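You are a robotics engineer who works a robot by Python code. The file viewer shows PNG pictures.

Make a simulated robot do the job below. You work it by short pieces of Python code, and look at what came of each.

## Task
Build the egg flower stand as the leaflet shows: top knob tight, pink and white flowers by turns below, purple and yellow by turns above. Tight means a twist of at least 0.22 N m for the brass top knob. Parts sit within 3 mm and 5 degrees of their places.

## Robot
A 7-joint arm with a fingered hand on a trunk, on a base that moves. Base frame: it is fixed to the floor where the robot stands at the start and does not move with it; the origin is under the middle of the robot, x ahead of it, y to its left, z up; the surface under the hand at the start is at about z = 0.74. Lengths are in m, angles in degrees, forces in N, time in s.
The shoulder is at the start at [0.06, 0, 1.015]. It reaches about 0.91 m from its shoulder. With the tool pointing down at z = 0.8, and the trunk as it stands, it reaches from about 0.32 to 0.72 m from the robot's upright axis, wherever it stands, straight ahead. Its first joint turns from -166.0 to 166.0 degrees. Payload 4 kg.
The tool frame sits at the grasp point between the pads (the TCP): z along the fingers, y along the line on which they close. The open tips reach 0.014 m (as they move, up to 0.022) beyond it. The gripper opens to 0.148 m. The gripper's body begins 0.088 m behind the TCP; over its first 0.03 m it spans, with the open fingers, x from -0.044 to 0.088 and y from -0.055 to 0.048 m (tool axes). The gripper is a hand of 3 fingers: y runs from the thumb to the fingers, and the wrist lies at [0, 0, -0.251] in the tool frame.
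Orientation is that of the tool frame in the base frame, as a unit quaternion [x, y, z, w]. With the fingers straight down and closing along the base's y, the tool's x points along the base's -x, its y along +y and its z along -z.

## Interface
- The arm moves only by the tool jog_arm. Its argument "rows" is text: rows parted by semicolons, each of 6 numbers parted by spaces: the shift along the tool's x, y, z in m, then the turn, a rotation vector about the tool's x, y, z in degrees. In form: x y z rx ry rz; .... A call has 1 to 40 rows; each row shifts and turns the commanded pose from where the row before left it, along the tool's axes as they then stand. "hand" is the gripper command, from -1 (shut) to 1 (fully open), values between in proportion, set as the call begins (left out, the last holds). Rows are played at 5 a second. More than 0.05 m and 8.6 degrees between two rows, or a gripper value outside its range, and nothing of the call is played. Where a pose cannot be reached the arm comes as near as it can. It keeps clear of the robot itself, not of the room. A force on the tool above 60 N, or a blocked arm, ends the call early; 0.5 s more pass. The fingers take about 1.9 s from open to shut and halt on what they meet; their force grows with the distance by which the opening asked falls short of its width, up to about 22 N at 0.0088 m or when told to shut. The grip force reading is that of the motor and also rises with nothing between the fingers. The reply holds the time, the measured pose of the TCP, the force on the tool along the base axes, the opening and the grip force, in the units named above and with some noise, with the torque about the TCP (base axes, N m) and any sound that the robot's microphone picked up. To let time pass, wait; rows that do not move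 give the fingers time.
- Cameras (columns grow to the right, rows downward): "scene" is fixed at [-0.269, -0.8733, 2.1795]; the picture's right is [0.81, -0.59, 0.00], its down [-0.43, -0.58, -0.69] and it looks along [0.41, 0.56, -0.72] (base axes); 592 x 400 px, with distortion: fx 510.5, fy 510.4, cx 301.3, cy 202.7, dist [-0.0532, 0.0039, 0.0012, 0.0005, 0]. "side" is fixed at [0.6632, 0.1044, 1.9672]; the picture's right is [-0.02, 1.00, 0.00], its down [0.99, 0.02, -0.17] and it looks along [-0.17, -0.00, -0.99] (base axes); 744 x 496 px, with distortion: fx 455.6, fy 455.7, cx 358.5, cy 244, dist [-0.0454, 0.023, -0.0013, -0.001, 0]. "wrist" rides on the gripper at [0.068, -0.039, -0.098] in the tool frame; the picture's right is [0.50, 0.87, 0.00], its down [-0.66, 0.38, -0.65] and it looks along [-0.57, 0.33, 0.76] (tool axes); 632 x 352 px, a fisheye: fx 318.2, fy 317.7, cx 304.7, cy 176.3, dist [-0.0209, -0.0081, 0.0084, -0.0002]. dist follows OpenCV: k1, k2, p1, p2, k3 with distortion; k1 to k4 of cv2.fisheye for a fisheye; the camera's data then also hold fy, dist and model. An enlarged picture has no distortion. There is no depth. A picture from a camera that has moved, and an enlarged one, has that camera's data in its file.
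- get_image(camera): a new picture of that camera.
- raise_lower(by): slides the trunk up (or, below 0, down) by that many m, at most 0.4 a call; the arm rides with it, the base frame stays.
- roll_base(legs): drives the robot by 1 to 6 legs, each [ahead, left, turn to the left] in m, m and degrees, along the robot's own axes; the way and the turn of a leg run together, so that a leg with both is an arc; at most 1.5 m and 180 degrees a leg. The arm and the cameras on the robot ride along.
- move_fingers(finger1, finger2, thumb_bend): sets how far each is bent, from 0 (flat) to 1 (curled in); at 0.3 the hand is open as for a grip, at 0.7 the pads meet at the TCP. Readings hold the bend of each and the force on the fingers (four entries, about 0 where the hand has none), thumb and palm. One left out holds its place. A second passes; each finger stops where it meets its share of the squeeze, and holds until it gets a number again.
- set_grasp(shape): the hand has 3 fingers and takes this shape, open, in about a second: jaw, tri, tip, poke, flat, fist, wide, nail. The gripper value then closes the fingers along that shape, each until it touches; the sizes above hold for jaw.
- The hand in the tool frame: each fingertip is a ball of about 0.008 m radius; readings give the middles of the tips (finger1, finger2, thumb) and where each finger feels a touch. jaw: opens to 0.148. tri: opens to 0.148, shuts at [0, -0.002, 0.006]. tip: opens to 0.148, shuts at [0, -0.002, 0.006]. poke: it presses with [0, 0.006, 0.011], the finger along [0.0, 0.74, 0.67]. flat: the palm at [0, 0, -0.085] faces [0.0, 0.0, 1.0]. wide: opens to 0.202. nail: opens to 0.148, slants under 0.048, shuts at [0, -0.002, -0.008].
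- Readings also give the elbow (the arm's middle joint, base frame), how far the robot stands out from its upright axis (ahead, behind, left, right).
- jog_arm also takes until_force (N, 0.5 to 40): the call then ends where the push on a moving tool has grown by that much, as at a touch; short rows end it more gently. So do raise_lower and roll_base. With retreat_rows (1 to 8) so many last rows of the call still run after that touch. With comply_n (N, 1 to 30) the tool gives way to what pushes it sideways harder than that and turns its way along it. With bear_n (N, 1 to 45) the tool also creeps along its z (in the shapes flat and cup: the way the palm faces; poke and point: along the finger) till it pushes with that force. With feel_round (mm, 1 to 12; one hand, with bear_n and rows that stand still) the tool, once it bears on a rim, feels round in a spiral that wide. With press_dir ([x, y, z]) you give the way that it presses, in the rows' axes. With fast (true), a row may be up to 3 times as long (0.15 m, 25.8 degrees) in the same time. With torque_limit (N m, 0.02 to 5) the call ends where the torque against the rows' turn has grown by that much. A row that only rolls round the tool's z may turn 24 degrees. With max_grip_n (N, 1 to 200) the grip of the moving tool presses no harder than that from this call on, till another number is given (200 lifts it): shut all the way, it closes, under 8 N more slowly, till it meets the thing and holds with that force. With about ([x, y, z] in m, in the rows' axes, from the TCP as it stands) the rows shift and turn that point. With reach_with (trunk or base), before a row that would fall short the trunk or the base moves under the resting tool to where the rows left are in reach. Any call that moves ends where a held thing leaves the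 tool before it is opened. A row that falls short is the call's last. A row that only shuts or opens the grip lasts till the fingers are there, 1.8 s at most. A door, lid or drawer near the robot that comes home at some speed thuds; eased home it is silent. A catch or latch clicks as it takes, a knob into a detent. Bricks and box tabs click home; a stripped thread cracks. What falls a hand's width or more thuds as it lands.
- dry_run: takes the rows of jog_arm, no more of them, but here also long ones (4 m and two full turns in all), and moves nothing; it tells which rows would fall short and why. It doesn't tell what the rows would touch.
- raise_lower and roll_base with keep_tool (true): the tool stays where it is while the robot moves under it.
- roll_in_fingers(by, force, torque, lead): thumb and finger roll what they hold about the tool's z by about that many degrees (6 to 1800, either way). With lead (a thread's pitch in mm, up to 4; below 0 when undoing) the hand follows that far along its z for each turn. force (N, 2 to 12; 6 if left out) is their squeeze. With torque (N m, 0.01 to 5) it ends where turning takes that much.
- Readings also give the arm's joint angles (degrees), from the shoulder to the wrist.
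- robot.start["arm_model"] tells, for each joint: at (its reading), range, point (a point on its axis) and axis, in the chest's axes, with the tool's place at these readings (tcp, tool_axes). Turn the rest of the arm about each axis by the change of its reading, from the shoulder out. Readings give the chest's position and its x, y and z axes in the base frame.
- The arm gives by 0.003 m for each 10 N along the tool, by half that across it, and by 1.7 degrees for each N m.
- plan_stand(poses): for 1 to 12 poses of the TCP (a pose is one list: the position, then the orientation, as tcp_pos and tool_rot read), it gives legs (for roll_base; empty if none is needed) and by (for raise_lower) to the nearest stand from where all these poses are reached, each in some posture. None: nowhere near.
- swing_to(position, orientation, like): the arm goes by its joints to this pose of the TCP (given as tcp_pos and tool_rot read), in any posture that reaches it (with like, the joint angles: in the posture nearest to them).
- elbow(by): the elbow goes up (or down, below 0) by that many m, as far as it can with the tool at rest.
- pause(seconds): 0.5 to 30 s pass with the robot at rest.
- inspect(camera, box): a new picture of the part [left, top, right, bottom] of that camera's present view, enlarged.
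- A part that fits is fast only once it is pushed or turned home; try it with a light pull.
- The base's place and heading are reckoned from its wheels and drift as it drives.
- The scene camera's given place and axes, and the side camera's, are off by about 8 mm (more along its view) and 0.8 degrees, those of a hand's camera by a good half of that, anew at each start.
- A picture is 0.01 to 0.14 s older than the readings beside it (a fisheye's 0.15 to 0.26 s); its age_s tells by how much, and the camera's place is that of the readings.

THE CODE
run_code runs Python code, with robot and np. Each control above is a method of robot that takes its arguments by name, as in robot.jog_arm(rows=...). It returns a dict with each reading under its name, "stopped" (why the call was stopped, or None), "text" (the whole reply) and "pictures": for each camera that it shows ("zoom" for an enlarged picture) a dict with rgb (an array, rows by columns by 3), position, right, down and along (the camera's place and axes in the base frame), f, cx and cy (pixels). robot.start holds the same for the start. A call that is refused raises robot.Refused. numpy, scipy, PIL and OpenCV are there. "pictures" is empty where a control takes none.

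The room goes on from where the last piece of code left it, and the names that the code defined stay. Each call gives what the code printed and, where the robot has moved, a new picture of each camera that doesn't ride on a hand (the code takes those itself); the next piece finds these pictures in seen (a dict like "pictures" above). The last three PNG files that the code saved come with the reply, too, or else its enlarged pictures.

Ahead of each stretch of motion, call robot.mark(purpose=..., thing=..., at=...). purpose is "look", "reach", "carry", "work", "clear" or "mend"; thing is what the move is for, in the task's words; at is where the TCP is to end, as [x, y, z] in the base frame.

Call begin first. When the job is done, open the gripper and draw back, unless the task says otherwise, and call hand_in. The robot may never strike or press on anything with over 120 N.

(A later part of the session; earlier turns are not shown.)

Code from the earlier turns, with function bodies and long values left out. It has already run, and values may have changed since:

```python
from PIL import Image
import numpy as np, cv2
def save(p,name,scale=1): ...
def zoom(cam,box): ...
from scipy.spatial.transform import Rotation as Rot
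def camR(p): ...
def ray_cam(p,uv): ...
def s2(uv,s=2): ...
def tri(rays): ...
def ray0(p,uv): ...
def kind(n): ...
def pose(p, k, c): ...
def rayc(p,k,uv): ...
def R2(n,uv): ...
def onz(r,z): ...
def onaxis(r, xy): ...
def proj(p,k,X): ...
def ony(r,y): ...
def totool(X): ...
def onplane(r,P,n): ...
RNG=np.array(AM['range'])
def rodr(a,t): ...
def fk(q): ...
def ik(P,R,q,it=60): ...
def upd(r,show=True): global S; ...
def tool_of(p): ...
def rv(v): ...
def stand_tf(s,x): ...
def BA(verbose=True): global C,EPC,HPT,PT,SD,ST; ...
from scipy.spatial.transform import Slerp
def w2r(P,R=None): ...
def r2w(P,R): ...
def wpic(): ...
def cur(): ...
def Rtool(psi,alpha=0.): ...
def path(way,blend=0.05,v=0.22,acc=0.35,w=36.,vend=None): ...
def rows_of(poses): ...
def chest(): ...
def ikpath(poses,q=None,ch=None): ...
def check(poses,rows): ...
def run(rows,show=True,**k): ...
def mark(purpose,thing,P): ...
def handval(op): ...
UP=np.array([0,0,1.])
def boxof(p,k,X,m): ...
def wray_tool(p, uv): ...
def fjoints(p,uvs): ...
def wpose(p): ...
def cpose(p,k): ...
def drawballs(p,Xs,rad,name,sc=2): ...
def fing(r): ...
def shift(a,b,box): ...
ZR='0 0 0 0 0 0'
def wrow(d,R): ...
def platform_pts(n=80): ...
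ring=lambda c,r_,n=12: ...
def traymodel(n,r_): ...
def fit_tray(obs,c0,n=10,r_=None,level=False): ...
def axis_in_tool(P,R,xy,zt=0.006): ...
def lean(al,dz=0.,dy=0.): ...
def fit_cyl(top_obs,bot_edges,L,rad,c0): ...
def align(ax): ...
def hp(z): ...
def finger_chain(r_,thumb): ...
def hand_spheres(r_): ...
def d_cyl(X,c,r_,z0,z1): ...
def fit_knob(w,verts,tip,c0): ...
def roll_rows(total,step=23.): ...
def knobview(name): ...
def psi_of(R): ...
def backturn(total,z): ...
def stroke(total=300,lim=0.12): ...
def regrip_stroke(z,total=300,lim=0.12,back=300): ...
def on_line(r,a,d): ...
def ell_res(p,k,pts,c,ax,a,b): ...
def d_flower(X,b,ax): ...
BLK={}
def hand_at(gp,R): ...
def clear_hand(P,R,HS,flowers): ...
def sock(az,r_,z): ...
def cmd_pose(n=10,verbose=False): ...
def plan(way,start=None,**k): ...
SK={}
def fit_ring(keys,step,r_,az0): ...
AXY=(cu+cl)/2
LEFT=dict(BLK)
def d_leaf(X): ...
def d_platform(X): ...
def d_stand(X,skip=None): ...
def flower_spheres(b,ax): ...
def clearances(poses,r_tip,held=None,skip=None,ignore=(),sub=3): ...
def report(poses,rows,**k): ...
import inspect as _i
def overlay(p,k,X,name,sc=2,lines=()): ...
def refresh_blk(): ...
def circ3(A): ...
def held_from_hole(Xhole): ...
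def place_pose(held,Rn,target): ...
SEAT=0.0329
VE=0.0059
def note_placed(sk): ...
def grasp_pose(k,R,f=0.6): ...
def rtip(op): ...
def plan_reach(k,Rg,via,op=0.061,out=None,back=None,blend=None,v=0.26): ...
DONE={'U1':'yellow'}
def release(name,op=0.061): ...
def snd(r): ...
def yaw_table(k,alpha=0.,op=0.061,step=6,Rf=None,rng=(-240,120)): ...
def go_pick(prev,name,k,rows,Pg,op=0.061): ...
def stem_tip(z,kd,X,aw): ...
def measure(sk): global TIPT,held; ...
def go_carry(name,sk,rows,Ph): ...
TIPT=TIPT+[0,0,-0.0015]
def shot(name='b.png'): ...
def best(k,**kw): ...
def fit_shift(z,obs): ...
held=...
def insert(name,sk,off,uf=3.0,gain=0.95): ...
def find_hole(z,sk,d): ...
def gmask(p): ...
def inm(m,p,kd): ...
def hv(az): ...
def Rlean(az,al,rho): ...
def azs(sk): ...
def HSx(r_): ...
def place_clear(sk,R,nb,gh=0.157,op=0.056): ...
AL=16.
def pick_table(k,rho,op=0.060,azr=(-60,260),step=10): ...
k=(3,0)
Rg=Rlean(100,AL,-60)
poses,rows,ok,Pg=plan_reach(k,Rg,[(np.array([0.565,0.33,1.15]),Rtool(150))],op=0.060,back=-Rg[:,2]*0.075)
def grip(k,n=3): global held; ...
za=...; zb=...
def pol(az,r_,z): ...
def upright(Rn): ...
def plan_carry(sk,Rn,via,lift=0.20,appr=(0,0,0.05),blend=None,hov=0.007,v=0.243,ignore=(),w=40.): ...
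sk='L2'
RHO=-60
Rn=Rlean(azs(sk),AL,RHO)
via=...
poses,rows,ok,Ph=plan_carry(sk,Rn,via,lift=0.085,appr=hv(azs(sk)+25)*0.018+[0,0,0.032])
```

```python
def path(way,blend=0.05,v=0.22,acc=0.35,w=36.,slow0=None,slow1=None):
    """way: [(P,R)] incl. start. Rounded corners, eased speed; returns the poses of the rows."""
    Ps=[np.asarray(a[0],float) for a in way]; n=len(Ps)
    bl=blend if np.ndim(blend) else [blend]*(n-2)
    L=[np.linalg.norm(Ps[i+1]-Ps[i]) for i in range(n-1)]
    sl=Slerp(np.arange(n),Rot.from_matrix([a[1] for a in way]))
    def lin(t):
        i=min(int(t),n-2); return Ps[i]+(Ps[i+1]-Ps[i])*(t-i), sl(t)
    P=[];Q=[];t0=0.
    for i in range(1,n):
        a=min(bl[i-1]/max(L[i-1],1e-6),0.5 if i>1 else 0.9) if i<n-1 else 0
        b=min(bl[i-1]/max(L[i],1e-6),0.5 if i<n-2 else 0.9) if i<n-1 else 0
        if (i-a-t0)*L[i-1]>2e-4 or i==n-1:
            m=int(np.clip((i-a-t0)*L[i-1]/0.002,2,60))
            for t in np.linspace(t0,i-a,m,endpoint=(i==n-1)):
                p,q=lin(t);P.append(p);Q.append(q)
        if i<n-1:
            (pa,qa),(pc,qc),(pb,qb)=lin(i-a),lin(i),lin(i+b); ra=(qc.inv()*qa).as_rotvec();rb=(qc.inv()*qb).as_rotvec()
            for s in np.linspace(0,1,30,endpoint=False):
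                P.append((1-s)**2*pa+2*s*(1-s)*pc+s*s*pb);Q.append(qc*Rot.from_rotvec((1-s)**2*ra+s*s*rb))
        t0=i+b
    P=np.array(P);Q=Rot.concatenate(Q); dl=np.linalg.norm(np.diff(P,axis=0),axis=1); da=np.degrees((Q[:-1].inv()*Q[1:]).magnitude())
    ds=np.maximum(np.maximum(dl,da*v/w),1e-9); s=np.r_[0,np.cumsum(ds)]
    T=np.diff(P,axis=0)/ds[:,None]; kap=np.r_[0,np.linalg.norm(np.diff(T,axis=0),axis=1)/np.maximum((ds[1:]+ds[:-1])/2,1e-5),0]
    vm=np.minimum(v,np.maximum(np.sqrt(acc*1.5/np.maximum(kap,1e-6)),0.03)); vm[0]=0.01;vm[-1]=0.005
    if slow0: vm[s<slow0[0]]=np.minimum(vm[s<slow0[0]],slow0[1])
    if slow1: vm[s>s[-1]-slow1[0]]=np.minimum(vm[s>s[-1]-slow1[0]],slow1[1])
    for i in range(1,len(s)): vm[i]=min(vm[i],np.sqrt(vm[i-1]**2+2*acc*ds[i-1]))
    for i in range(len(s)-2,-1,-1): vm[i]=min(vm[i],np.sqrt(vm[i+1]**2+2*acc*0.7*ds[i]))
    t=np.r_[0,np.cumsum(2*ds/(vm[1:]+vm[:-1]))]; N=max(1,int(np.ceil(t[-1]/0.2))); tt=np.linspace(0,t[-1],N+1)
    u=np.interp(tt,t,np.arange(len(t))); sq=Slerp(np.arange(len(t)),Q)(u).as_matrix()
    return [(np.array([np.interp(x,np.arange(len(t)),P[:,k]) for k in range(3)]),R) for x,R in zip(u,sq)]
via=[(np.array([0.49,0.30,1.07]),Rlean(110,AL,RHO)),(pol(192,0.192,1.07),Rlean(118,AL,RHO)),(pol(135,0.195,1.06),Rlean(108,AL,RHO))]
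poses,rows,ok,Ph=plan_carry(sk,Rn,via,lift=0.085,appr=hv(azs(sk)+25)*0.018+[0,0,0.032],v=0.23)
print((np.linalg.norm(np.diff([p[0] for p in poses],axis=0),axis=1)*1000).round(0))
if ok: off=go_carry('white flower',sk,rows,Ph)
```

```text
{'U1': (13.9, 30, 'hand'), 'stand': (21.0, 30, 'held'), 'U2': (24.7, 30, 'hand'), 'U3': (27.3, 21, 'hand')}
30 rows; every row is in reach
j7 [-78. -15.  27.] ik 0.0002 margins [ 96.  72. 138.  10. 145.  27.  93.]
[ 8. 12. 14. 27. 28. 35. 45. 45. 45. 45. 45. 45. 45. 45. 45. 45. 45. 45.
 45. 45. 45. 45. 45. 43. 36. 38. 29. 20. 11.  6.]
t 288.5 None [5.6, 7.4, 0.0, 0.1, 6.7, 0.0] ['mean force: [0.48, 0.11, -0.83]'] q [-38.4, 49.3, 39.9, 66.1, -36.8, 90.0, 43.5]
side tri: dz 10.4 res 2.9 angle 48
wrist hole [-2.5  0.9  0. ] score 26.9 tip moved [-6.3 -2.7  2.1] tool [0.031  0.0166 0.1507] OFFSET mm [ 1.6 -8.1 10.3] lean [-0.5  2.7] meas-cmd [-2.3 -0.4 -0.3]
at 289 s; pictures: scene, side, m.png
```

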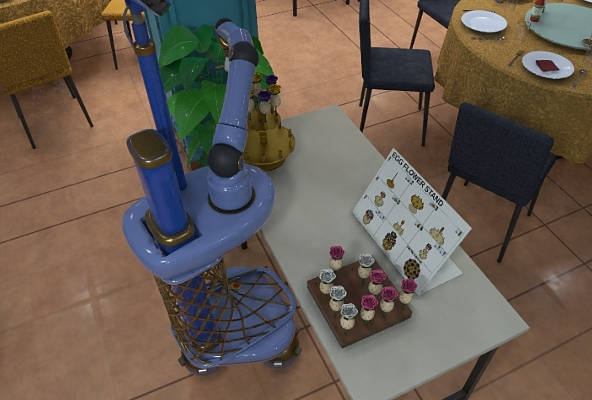

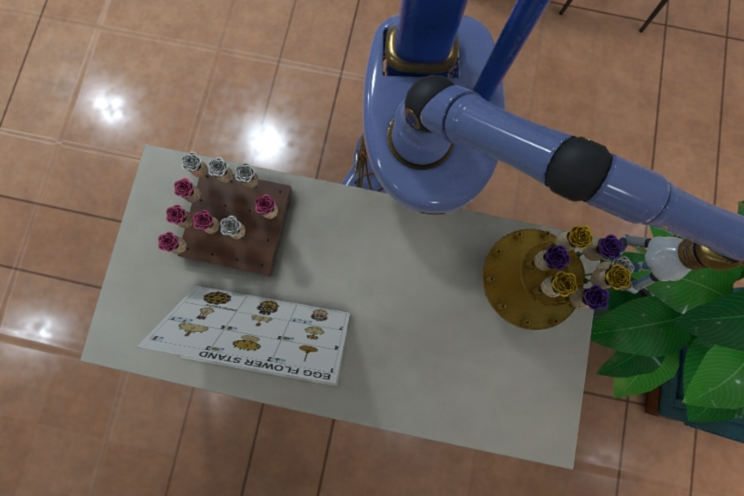

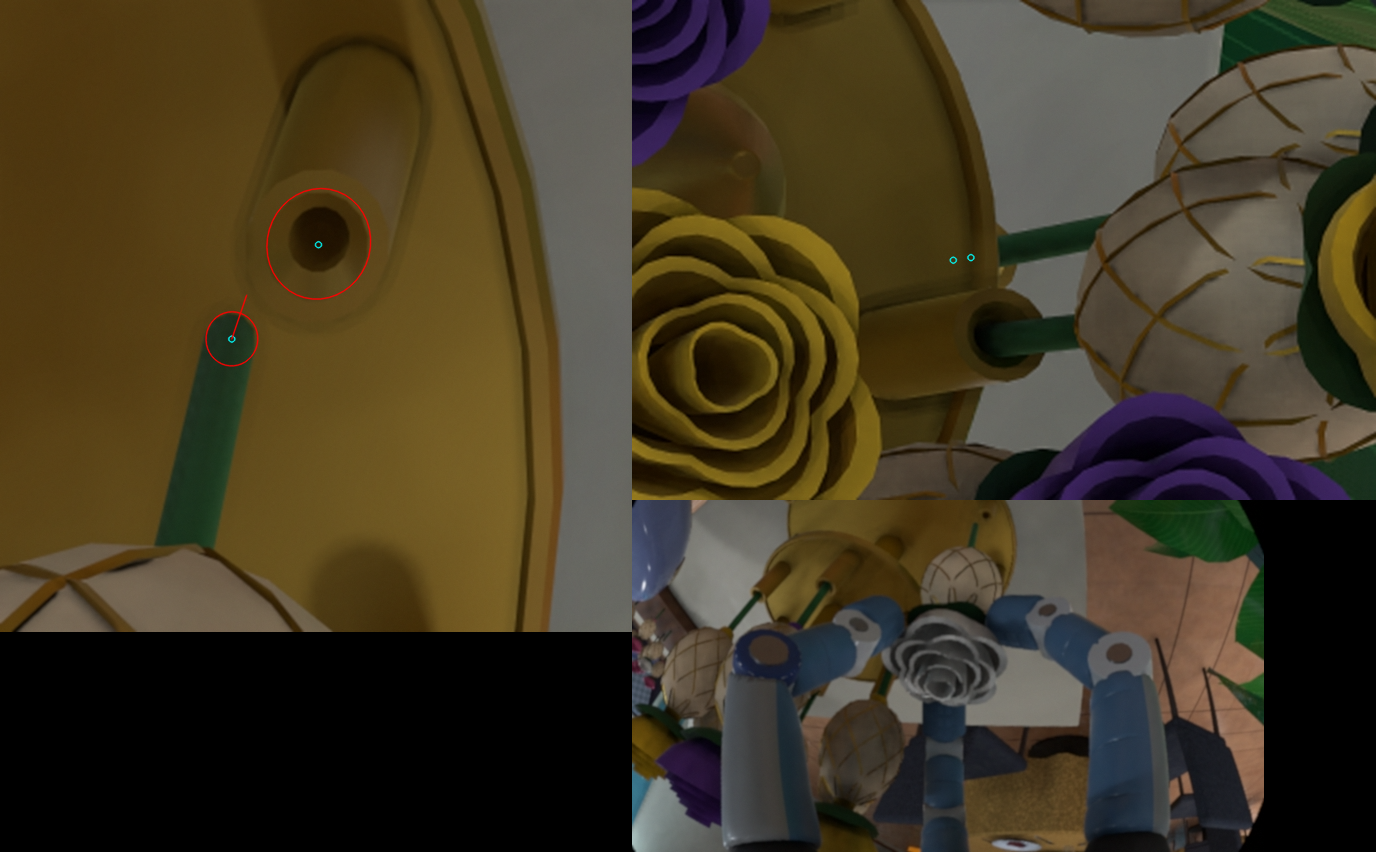

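```python
def settle(name,sk,off,dz=0.004):
    Pc,Rc=cmd_pose(); P,R=cur(); Rm=Rot.from_matrix([R,Rc]).mean().as_matrix(); c=-np.r_[off[:2],0]
    dv=Rot.from_matrix(align(Rm@held[1])).as_rotvec(); tip0=Pc+Rc@TIPT; ps=[(Pc,Rc)]
    for f,z_ in ((0.55,0.3*dz),(1,dz)):
        Rn=rv(dv*f)@Rc; ps.append((tip0+c*f-[0,0,z_]-Rn@TIPT,Rn))
    print(clearances(ps+[(ps[-1][0]-[0,0,0.04],ps[-1][1])],0.0283,held=held,skip=sk))
    mark('carry',name,ps[-1][0]-[0,0,off[2]-dz+SEAT]); r=run(rows_of(ps)+[ZR]*2,show=False); print('t',r['time'],r['stopped'],r['finger forces'],snd(r))
    return measure(sk)
off=settle('white flower',sk,off)
```

```text
{'stand': (np.float64(-4.7), 3, 'held'), 'U1': (np.float64(14.2), 1, 'hand'), 'U2': (np.float64(22.9), 3, 'hand')}
t 289.4 None [5.6, 7.5, 0.0, 0.0, 6.7, 0.0] ['mean force: [0.02, 0.42, -0.93]']
side tri: dz 2.8 res 0.9 angle 46
wrist+side hole [-1.8  1.2  0. ] score 18.6 tip moved [ 0.3 -0.8 -2.8] tool [0.0312 0.0158 0.148 ] OFFSET mm [-1.5  1.6  9.6] lean [ 0.5 -0.1] meas-cmd [-1.8  1.1  0.4]
at 289 s; pictures: scene, side, m.png
```

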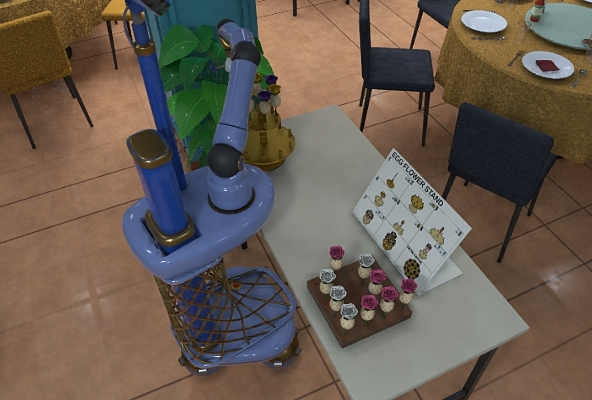

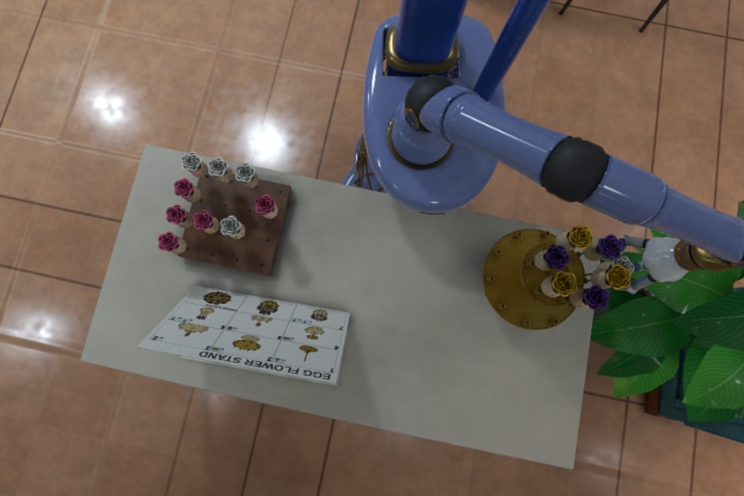

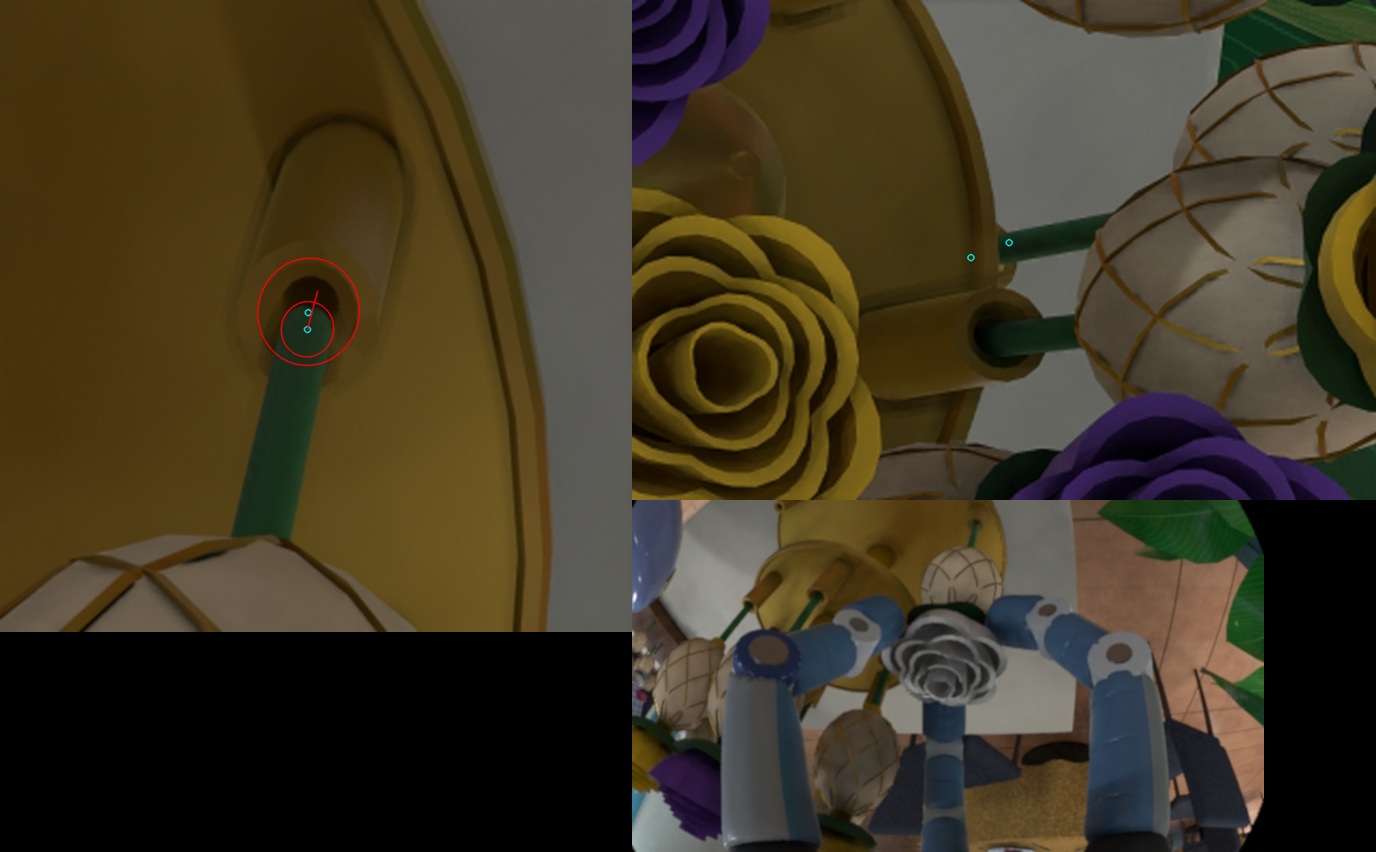

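```python
TIPT=np.array([0.0310,0.0166,0.1507]); off=np.array([-0.0008,0.0006,0.0068])
d=insert('white flower',sk,off); save(wpic(),'w.png',2)
if d[2]<-0.027: note_placed(sk); DONE[sk]='white'
```

```text
t 292.1 stopped in row 11: t of 11 | F [0.1, 0.8, -1.1] tip centre vs socket top mm [ -0.4  -0.  -31. ] by camera [ -1.6  -0.2 -31.4] [6.0, 7.5, 0.0, 0.1, 7.0, 0.0] []
at 292 s; pictures: scene, side, w.png
```

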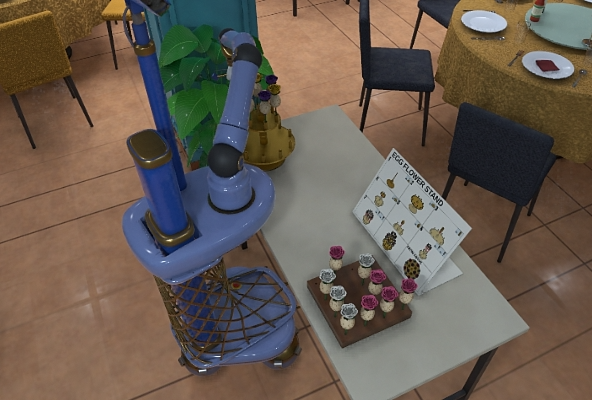

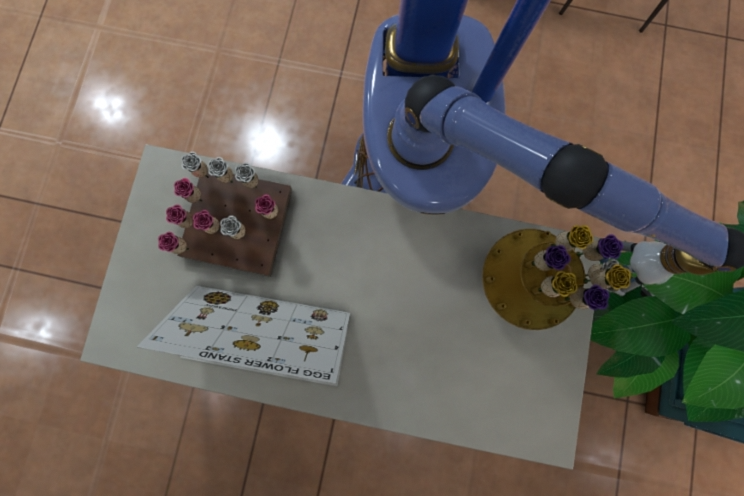

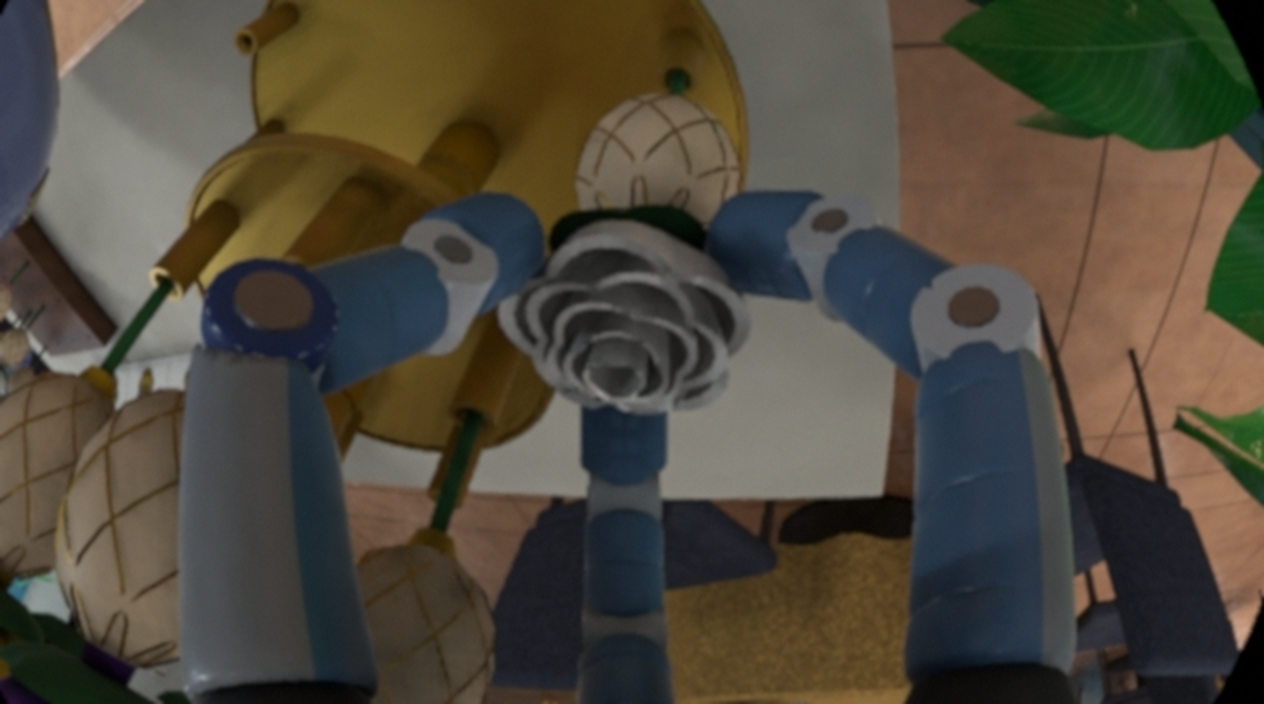

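```python
def best_place(sk,rho0,nb,al=16.):
    res=[]
    for dl in range(-20,21,10):
        for rho in range(rho0-24,rho0+25,6):
            c=place_clear(sk,Rlean(azs(sk)+dl,al,rho),nb,gh=0.156); res.append((min(c[0],c[1]+1,c[3]+2,c[4]+4)-0.04*abs(rho-rho0)-0.03*abs(dl),dl,rho,c))
    return max(res)
SEQ=[('L1',-60,['L2']),('L0',-60,['L1']),('L9',-60,['L0']),('L8',180,['L9']),('L3',-60,['L2']),('L4',180,['L3']),('L5',180,['L4']),('L6',180,['L5']),('L7',180,['L6','L8'])]
PL={}
for s_,r0,nb in SEQ:
    b=best_place(s_,r0,nb); PL[s_]=b[1:3]; R=Rlean(azs(s_)+b[1],16,b[2]); P=hand_at(SK[s_]+[0,0,0.156-SEAT-VE],R)
    ph=np.degrees(np.arctan2(*(P-0.251*R[:,2]-[0.222,0.245,0])[1::-1])); print(s_,round(azs(s_)),b[1:],'psi',round(psi_of(R)),'j7~',round((ph-psi_of(R)+180)%360-180),'wrist dist',np.linalg.norm(P-0.251*R[:,2]-[0.222,0.245,1.114]).round(3))
```

```text
L1 57 (0, -54, [11.8, 16.8, 23.7, 10.5, 6.1]) psi 2 j7~ 46 wrist dist 0.63
L0 21 (0, -42, [15.0, 15.0, 30.2, 14.8, 11.1]) psi -22 j7~ 59 wrist dist 0.623
L9 345 (10, -60, [10.5, 11.1, 24.3, 10.6, 6.9]) psi -66 j7~ 94 wrist dist 0.575
L8 309 (0, 192, [12.0, 16.4, 25.5, 9.5, 6.6]) psi 142 j7~ -121 wrist dist 0.473
L3 129 (10, -84, [12.4, 15.6, 26.6, 11.4, 9.0]) psi 55 j7~ 12 wrist dist 0.491
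L4 165 (0, 168, [9.9, 9.4, 27.0, 9.5, 6.6]) psi -27 j7~ 96 wrist dist 0.392
L5 201 (10, 162, [10.7, 15.5, 24.5, 9.0, 6.2]) psi 13 j7~ 44 wrist dist 0.29
L6 237 (0, 162, [14.4, 12.6, 31.8, 12.2, 9.8]) psi 39 j7~ -4 wrist dist 0.282
L7 273 (20, 180, [6.2, 5.8, 25.9, 6.1, 2.3]) psi 113 j7~ -93 wrist dist 0.386
at 292 s; pictures: none, as the robot has not moved
```

```python
print(RNG)
AL=18.5; AP=16.
k=(1,0); sk='L1'; DL,RHO=PL[sk]; print(pick_table(k,RHO))
def plan_reach(k,Rg,via,op=0.060,out=None,back=None,blend=None,v=0.243,w=40.):
    P0,R0=cmd_pose(); Pg=grasp_pose(k,Rg)
    out=-R0[:,2]*0.055 if out is None else np.array(out); back=(UP-Rg[:,2])*0.04 if back is None else np.array(back)
    way=[(P0+out,R0)]+via+[(Pg+back,Rg),(Pg,Rg)]
    poses,rows=plan(way,start=(P0,R0),blend=blend or [0.028]+[0.12]*len(via)+[0.04],v=v,w=w,slow0=(0.012,0.07),slow1=(0.02,0.07))
    ok=report(poses,rows,r_tip=rtip(op)); q,e=ikpath(poses); print('j7',q[[0,len(q)//2,-1],6].round(0),'ik',round(e,4),'margins',np.minimum(q-RNG[:,0],RNG[:,1]-q).min(0).round(0))
    return poses,rows,ok,Pg
Rg=Rlean(70,AL,RHO)
via=[(pol(135,0.19,1.07),Rlean(100,14,-60)),(pol(195,0.185,1.08),Rlean(95,12,-58))]
poses,rows,ok,Pg=plan_reach(k,Rg,via)
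print(np.round([p[0] for p in poses],3)[::2])
```

```text
[[-164.  164.]
 [ -84.  118.]
 [-147.  147.]
 [   2.  147.]
 [-164.  164.]
 [-115.  115.]
 [-172.  172.]]
[(-60, 2), (-50, 4), (-40, 11), (-30, 19), (-20, 22), (-10, 27), (0, 33), (10, 38), (20, 31), (30, 25), (40, 21), (50, 19), (60, 20), (70, 23), (80, 27), (90, 26), (100, 26), (110, 28), (120, 32), (130, 37), (140, 40), (150, 35), (160, 31), (170, 28), (180, 18), (190, 9), (200, 3), (210, 1), (220, 4), (230, 10), (240, 19), (250, 29)]
{'robot': (-1.7, 17, 'hand'), 'L2': (1.8, 1, 'hand'), (1, 0): (2.6, 27, 'hand'), 'U1': (18.8, 1, 'hand'), 'U3': (21.5, 9, 'hand'), 'U2': (22.0, 7, 'hand'), (2, 1): (23.1, 27, 'hand'), 'stand': (29.2, 1, 'hand'), (0, 1): (29.9, 27, 'hand')}
27 rows; would fall short: row 15, 16, 17, 18, 19, 20, 21, 22, 23, 24, 25, 26, 27 (row 15: joint 4 at its end (1 is at the shoulder); short by 0.042 m and 1.0 degrees; another posture of the arm reaches the last pose; with reach_with the robot looks for a place from which the rows are in reach)
Traceback (most recent call last):
  File "code129", line 10, in plan_reach
    ok=report(poses,rows,r_tip=rtip(op)); q,e=ikpath(poses); print('j7',q[[0,len(q)//2,-1],6].round(0),'ik',round(e,4),'margins',np.minimum(q-RNG[:,0],RNG[:,1]-q).min(0).round(0))
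                                              ~~~~~~^^^^^^^
  File "code17", line 54, in ikpath
    Pr,Rr=w2r(P,R); q,e=ik(A.T@(Pr-c),A.T@Rr,q,25); out.append(q);worst=max(worst,e)
                        ~~^^^^^^^^^^^^^^^^^^^^^^^^
  File "code12", line 21, in ik
    p,r,ax,pt=fk(q); e=np.r_[P-p,0.3*Rot.from_matrix(R@r.T).as_rotvec()]
              ~~^^^
  File "code12", line 15, in fk
    ax.append(R@AX[i]);pt.append(R@AP[i]+t)
                                   ~~^^^
TypeError: 'float' object is not subscriptable
at 292 s; pictures: scene, side
```

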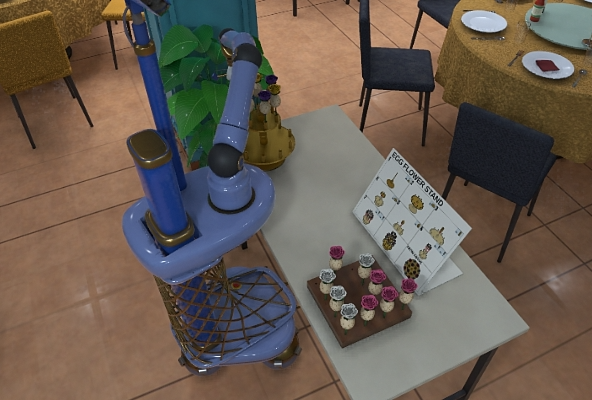

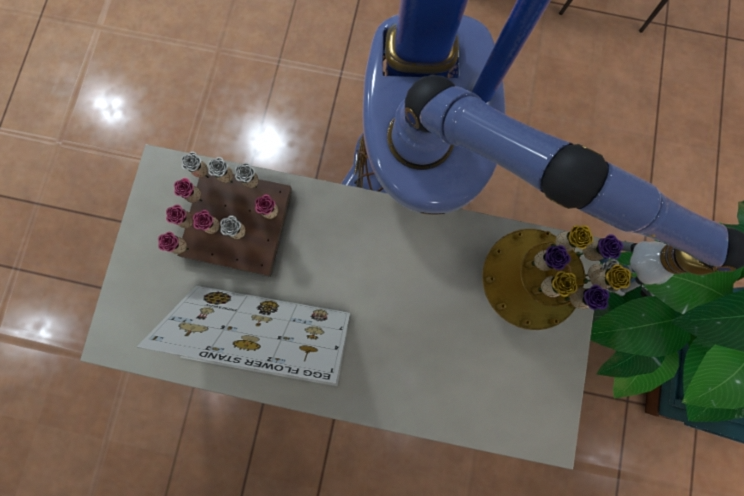

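```python
am=robot.start['arm_model']
AP=np.array(am['point']); ALP=16.
Rg=Rlean(70,AL,RHO)
via=[(pol(135,0.19,1.07),Rlean(100,14,-60)),(pol(195,0.19,1.09),Rlean(95,12,-58)),(np.array([0.52,0.28,1.06]),Rlean(85,14,-56))]
poses,rows,ok,Pg=plan_reach(k,Rg,via,v=0.235)
print(np.round([p[0] for p in poses],3)[::2])
```

```text
{'L2': (1.8, 1, 'hand'), (1, 0): (2.6, 29, 'hand'), 'U1': (18.8, 1, 'hand'), 'U2': (22.9, 1, 'hand'), (2, 1): (23.1, 29, 'hand'), 'U3': (23.5, 9, 'hand'), 'stand': (29.2, 1, 'hand'), (0, 1): (29.9, 29, 'hand')}
29 rows; every row is in reach
j7 [ 35.   1. -42.] ik 0.0001 margins [ 97.  72. 131.   9. 131.  31. 123.]
[[ 0.529  0.668  0.977]
 [ 0.528  0.675  1.003]
 [ 0.493  0.683  1.041]
 [ 0.42   0.669  1.065]
 [ 0.378  0.592  1.08 ]
 [ 0.378  0.501  1.084]
 [ 0.417  0.418  1.079]
 [ 0.47   0.343  1.068]
 [ 0.495  0.256  1.054]
 [ 0.481  0.167  1.038]
 [ 0.452  0.081  1.022]
 [ 0.422 -0.005  1.005]
 [ 0.395 -0.085  0.989]
 [ 0.384 -0.116  0.943]
 [ 0.382 -0.121  0.913]]
at 292 s; pictures: scene, side
```

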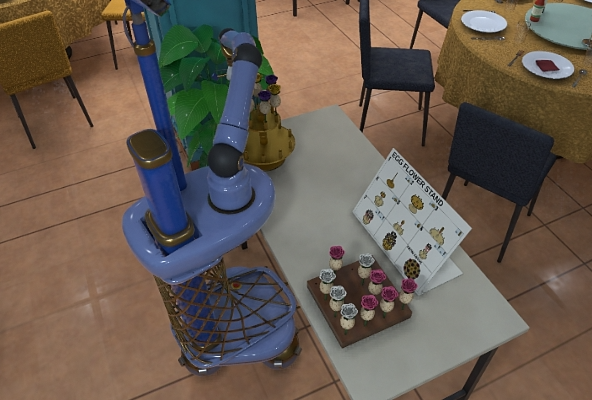

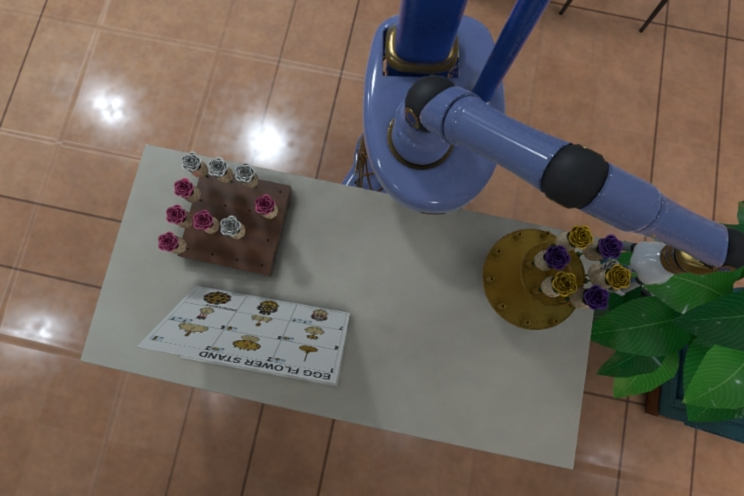

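```python
def relax(deg=2.8):
    global held
    e,a=held; g=e+a*0.156; ax=np.cross(a,[0,0,-1.]); ax/=np.linalg.norm(ax); a2=rv(ax*np.radians(deg))@a; held=(g-a2*0.156,a2)
def plan_carry(sk,Rn,via,lift=0.20,appr=(0,0,0.05),blend=None,hov=0.007,v=0.243,ignore=(),w=40.):
    P0,R0=cmd_pose()
    Ph,Rh=place_pose(held,Rn,SK[sk]+[0,0,hov+0.0025-VE])
    way=[(P0+UP*lift,R0)]+via+[(Ph+np.array(appr),Rh),(Ph,Rh)]
    poses,rows=plan(way,start=(P0,R0),blend=blend or [0.04]+[0.12]*len(via)+[0.035],v=v,w=w,slow0=(0.026,0.06),slow1=(0.012,0.05))
    ok=report(poses,rows,r_tip=0.0283,held=held,skip=sk,ignore=ignore); q,e=ikpath(poses); print('j7',q[[0,len(q)//2,-1],6].round(0),'ik',round(e,4),'margins',np.minimum(q-RNG[:,0],RNG[:,1]-q).min(0).round(0))
    return poses,rows,ok,Ph
if ok and go_pick('white flower','pink flower',k,rows,Pg,op=0.060):
    r=grip(k,3); relax(3.0); shot()
    Rn=Rlean(azs(sk)+DL,ALP,RHO)
    via=[(np.array([0.56,0.20,1.04]),Rlean(62,ALP,RHO)),(pol(-30,0.19,1.055),Rlean(45,ALP,RHO)),(pol(22,0.17,1.05),Rlean(45,ALP,RHO))]
    poses,rows,ok,Ph=plan_carry(sk,Rn,via,lift=0.085,appr=hv(azs(sk)-45)*0.015+[0,0,0.03],v=0.235)
    print(np.round([p[0] for p in poses],3)[::2])
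```

```text
released: open 0.0597 [0.0, 0.0, 0.0, 0.0, 0.1, 0.0] None ['mean force: [-0.18, 0.21, 0.04]']
t 299.4 None F [0.4, 0.1, 0.4] [0.0, 0.0, 0.0, 0.0, 0.0, 0.0] [] q [43.6, 23.3, -15.3, 129.2, -27.0, 18.9, -48.5] err mm [-1.3  0.2  1. ]
t 301.2 open 0.0442 grip 7.5 [6.3, 5.7, 0.1, 0.1, 5.5, 0.0] tips [[0.0251, 0.0144, 0.0047], [-0.024, 0.0147, 0.0043], [-0.0001, -0.0286, 0.0055]] touch [[0.0212, 0.011, 0.0052], [-0.0204, 0.0123, 0.0031], [0.0004, -0.0235, 0.0029]] ['mean force: [-0.11, 0.11, -0.05]']
held [0.0399 0.0275 0.1533] [-0.256 -0.179 -0.95 ] tips r 0.0279 centre [-0.0001 -0.0004  0.005 ] heights [0.1473 0.1602 0.1607] lean [ 0.3 -0.1]
{'U1': (12.2, 28, 'hand'), 'U0': (18.7, 22, 'hand'), 'stand': (21.1, 28, 'held'), 'L2': (26.5, 28, 'held'), (2, 1): (29.5, 1, 'hand')}
28 rows; would fall short: row 22, 23 (row 22: joint 6 at its end (1 is at the shoulder); short by 0.012 m and 0.0 degrees; another posture of the arm reaches the last pose; with reach_with the robot looks for a place from which the rows are in reach)
j7 [-44.  11.  45.] ik 0.0173 margins [113.  47. 134.   7. 133.   0. 122.]
[[ 0.381 -0.122  0.907]
 [ 0.381 -0.122  0.927]
 [ 0.382 -0.12   0.967]
 [ 0.405 -0.079  0.998]
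 [ 0.448 -0.     1.01 ]
 [ 0.493  0.079  1.022]
 [ 0.537  0.159  1.033]
 [ 0.582  0.239  1.041]
 [ 0.626  0.319  1.047]
 [ 0.669  0.401  1.051]
 [ 0.696  0.489  1.053]
 [ 0.693  0.58   1.051]
 [ 0.649  0.636  1.049]
 [ 0.609  0.649  1.031]
 [ 0.601  0.648  1.017]]
at 301 s; pictures: scene, side, w.png, g.png, b.png
```

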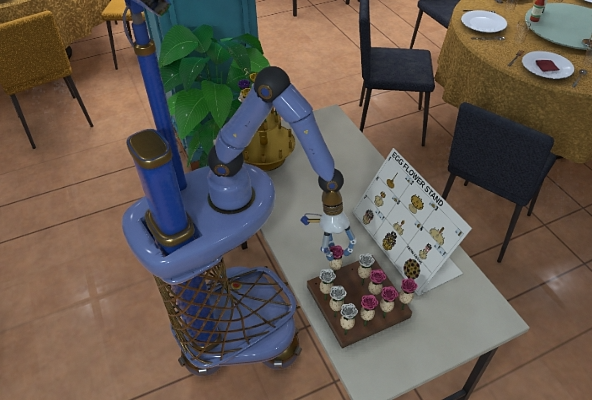

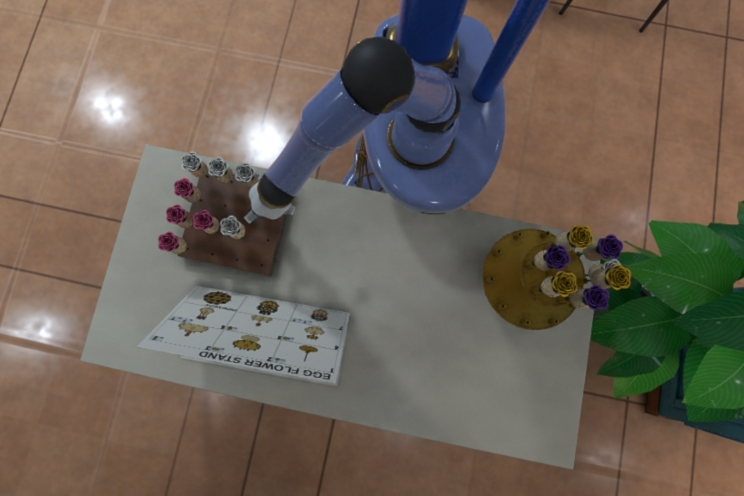

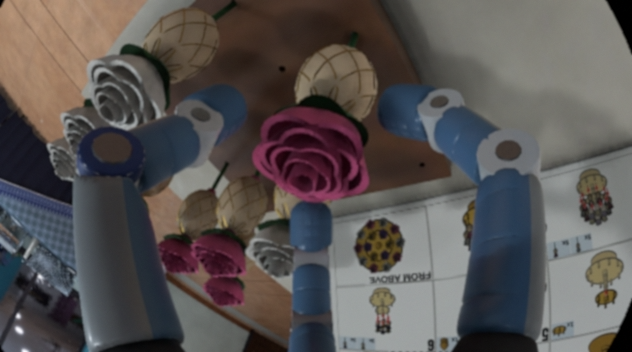

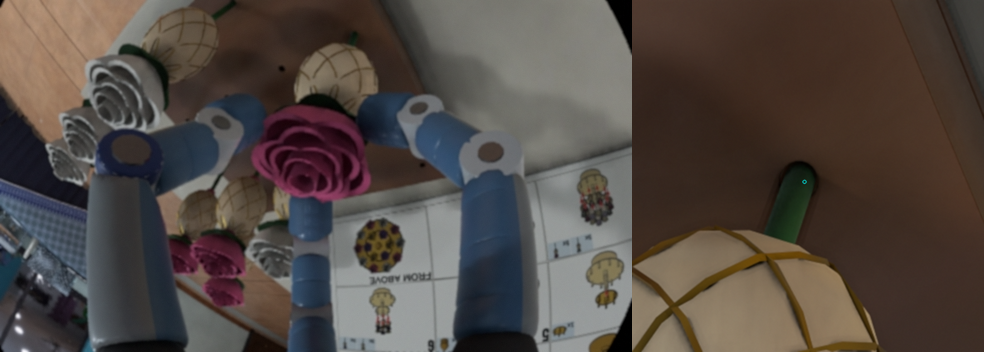

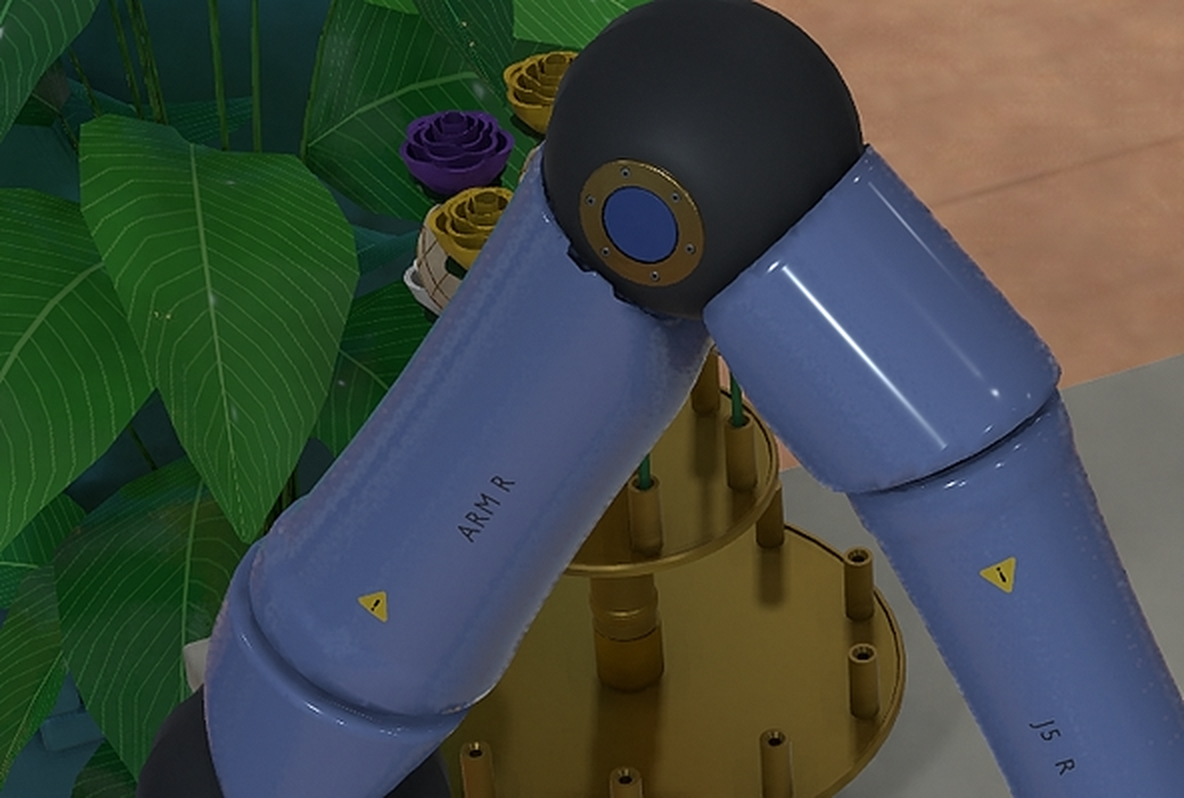

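```python
via=[(np.array([0.56,0.20,1.035]),Rlean(62,12,RHO)),(pol(-30,0.19,1.042),Rlean(50,7,RHO)),(pol(22,0.175,1.04),Rlean(50,8,RHO))]
poses,rows,ok,Ph=plan_carry(sk,Rn,via,lift=0.085,appr=hv(azs(sk)-50)*0.015+[0,0,0.024],v=0.235)
print(np.round([p[0] for p in poses],3)[::2])
```

```text
{'U1': (12.2, 28, 'hand'), 'U0': (15.6, 22, 'hand'), 'stand': (21.1, 28, 'held'), 'L2': (26.5, 28, 'held'), (2, 1): (29.5, 1, 'hand')}
28 rows; every row is in reach
j7 [-44.   6.  45.] ik 0.0003 margins [113.  57. 134.  16. 133.  13. 122.]
[[ 0.381 -0.122  0.907]
 [ 0.381 -0.122  0.927]
 [ 0.382 -0.12   0.967]
 [ 0.405 -0.079  0.998]
 [ 0.448 -0.     1.008]
 [ 0.493  0.079  1.019]
 [ 0.537  0.159  1.029]
 [ 0.582  0.24   1.035]
 [ 0.627  0.32   1.038]
 [ 0.669  0.401  1.04 ]
 [ 0.697  0.489  1.041]
 [ 0.696  0.58   1.041]
 [ 0.653  0.635  1.041]
 [ 0.611  0.648  1.03 ]
 [ 0.601  0.648  1.017]]
at 301 s; pictures: scene, side
```

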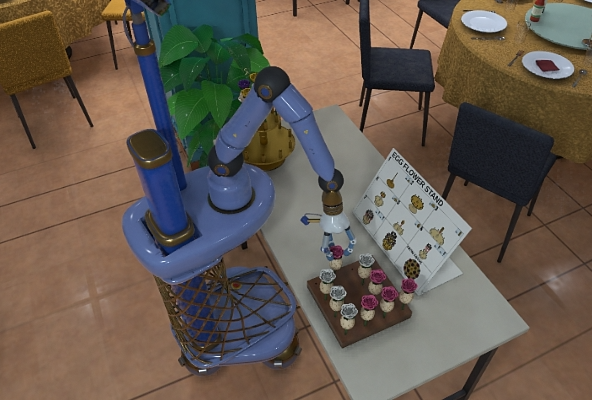

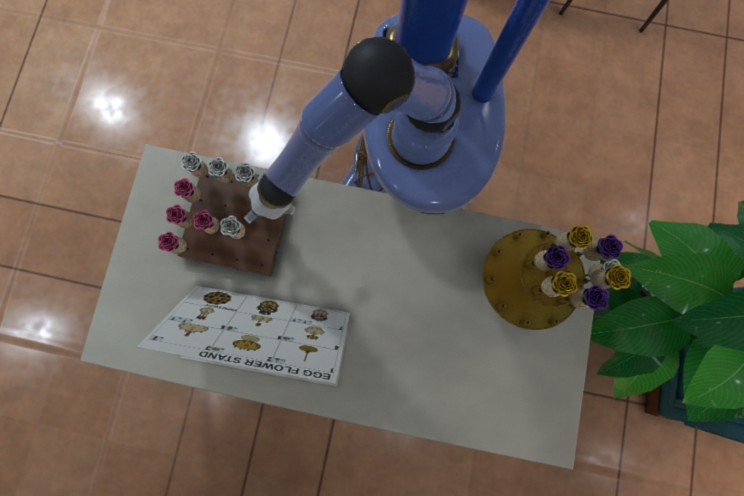

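```python
exec(_i.getsource(path).replace("if slow1: vm[s>s[-1]-slow1[0]]=np.minimum(vm[s>s[-1]-slow1[0]],slow1[1])","for q_ in ([] if not slow1 else np.atleast_2d(slow1)): vm[s>s[-1]-q_[0]]=np.minimum(vm[s>s[-1]-q_[0]],q_[1])").replace("if slow0: vm[s<slow0[0]]=np.minimum(vm[s<slow0[0]],slow0[1])","for q_ in ([] if not slow0 else np.atleast_2d(slow0)): vm[s<q_[0]]=np.minimum(vm[s<q_[0]],q_[1])"))
exec(_i.getsource(plan_carry).replace("w=40.):","w=40.,near=(0.25,0.17)):").replace("slow1=(0.012,0.05)","slow1=[(0.012,0.05),near]"))
exec(_i.getsource(plan_reach).replace("w=40.):","w=40.,near=(0.22,0.18)):").replace("slow0=(0.012,0.07)","slow0=[(0.012,0.07),near]"))
via=[(np.array([0.56,0.20,1.035]),Rlean(62,12,RHO)),(pol(-28,0.198,1.042),Rlean(50,7,RHO)),(pol(22,0.186,1.04),Rlean(50,7,RHO))]
poses,rows,ok,Ph=plan_carry(sk,Rn,via,lift=0.085,appr=hv(azs(sk)-50)*0.015+[0,0,0.024],v=0.24)
if ok: off=go_carry('pink flower',sk,rows,Ph)
```

```text
{'U1': (12.2, 29, 'hand'), 'stand': (21.1, 29, 'held'), 'U0': (26.0, 23, 'hand'), 'L2': (26.5, 29, 'held'), (2, 1): (29.6, 1, 'hand')}
29 rows; every row is in reach
j7 [-44.  13.  45.] ik 0.0006 margins [113.  55. 134.  16. 133.  12. 122.]
t 307.6 None [6.1, 4.9, 0.0, 0.0, 5.3, 0.1] ['mean force: [0.26, -0.02, -0.61]'] q [-41.4, 54.6, 16.9, 46.9, -15.3, 94.9, 50.8]
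wrist hole [-1.8  0.   0. ] score 17.0 tip moved [ 0.9 -1.2 -0. ] tool [0.0331 0.0209 0.1499] OFFSET mm [-0.8  2.2 10.5] lean [ 0.3 -0.4] meas-cmd [-1.2  0.8  0.7]
at 308 s; pictures: scene, side, m.png
```

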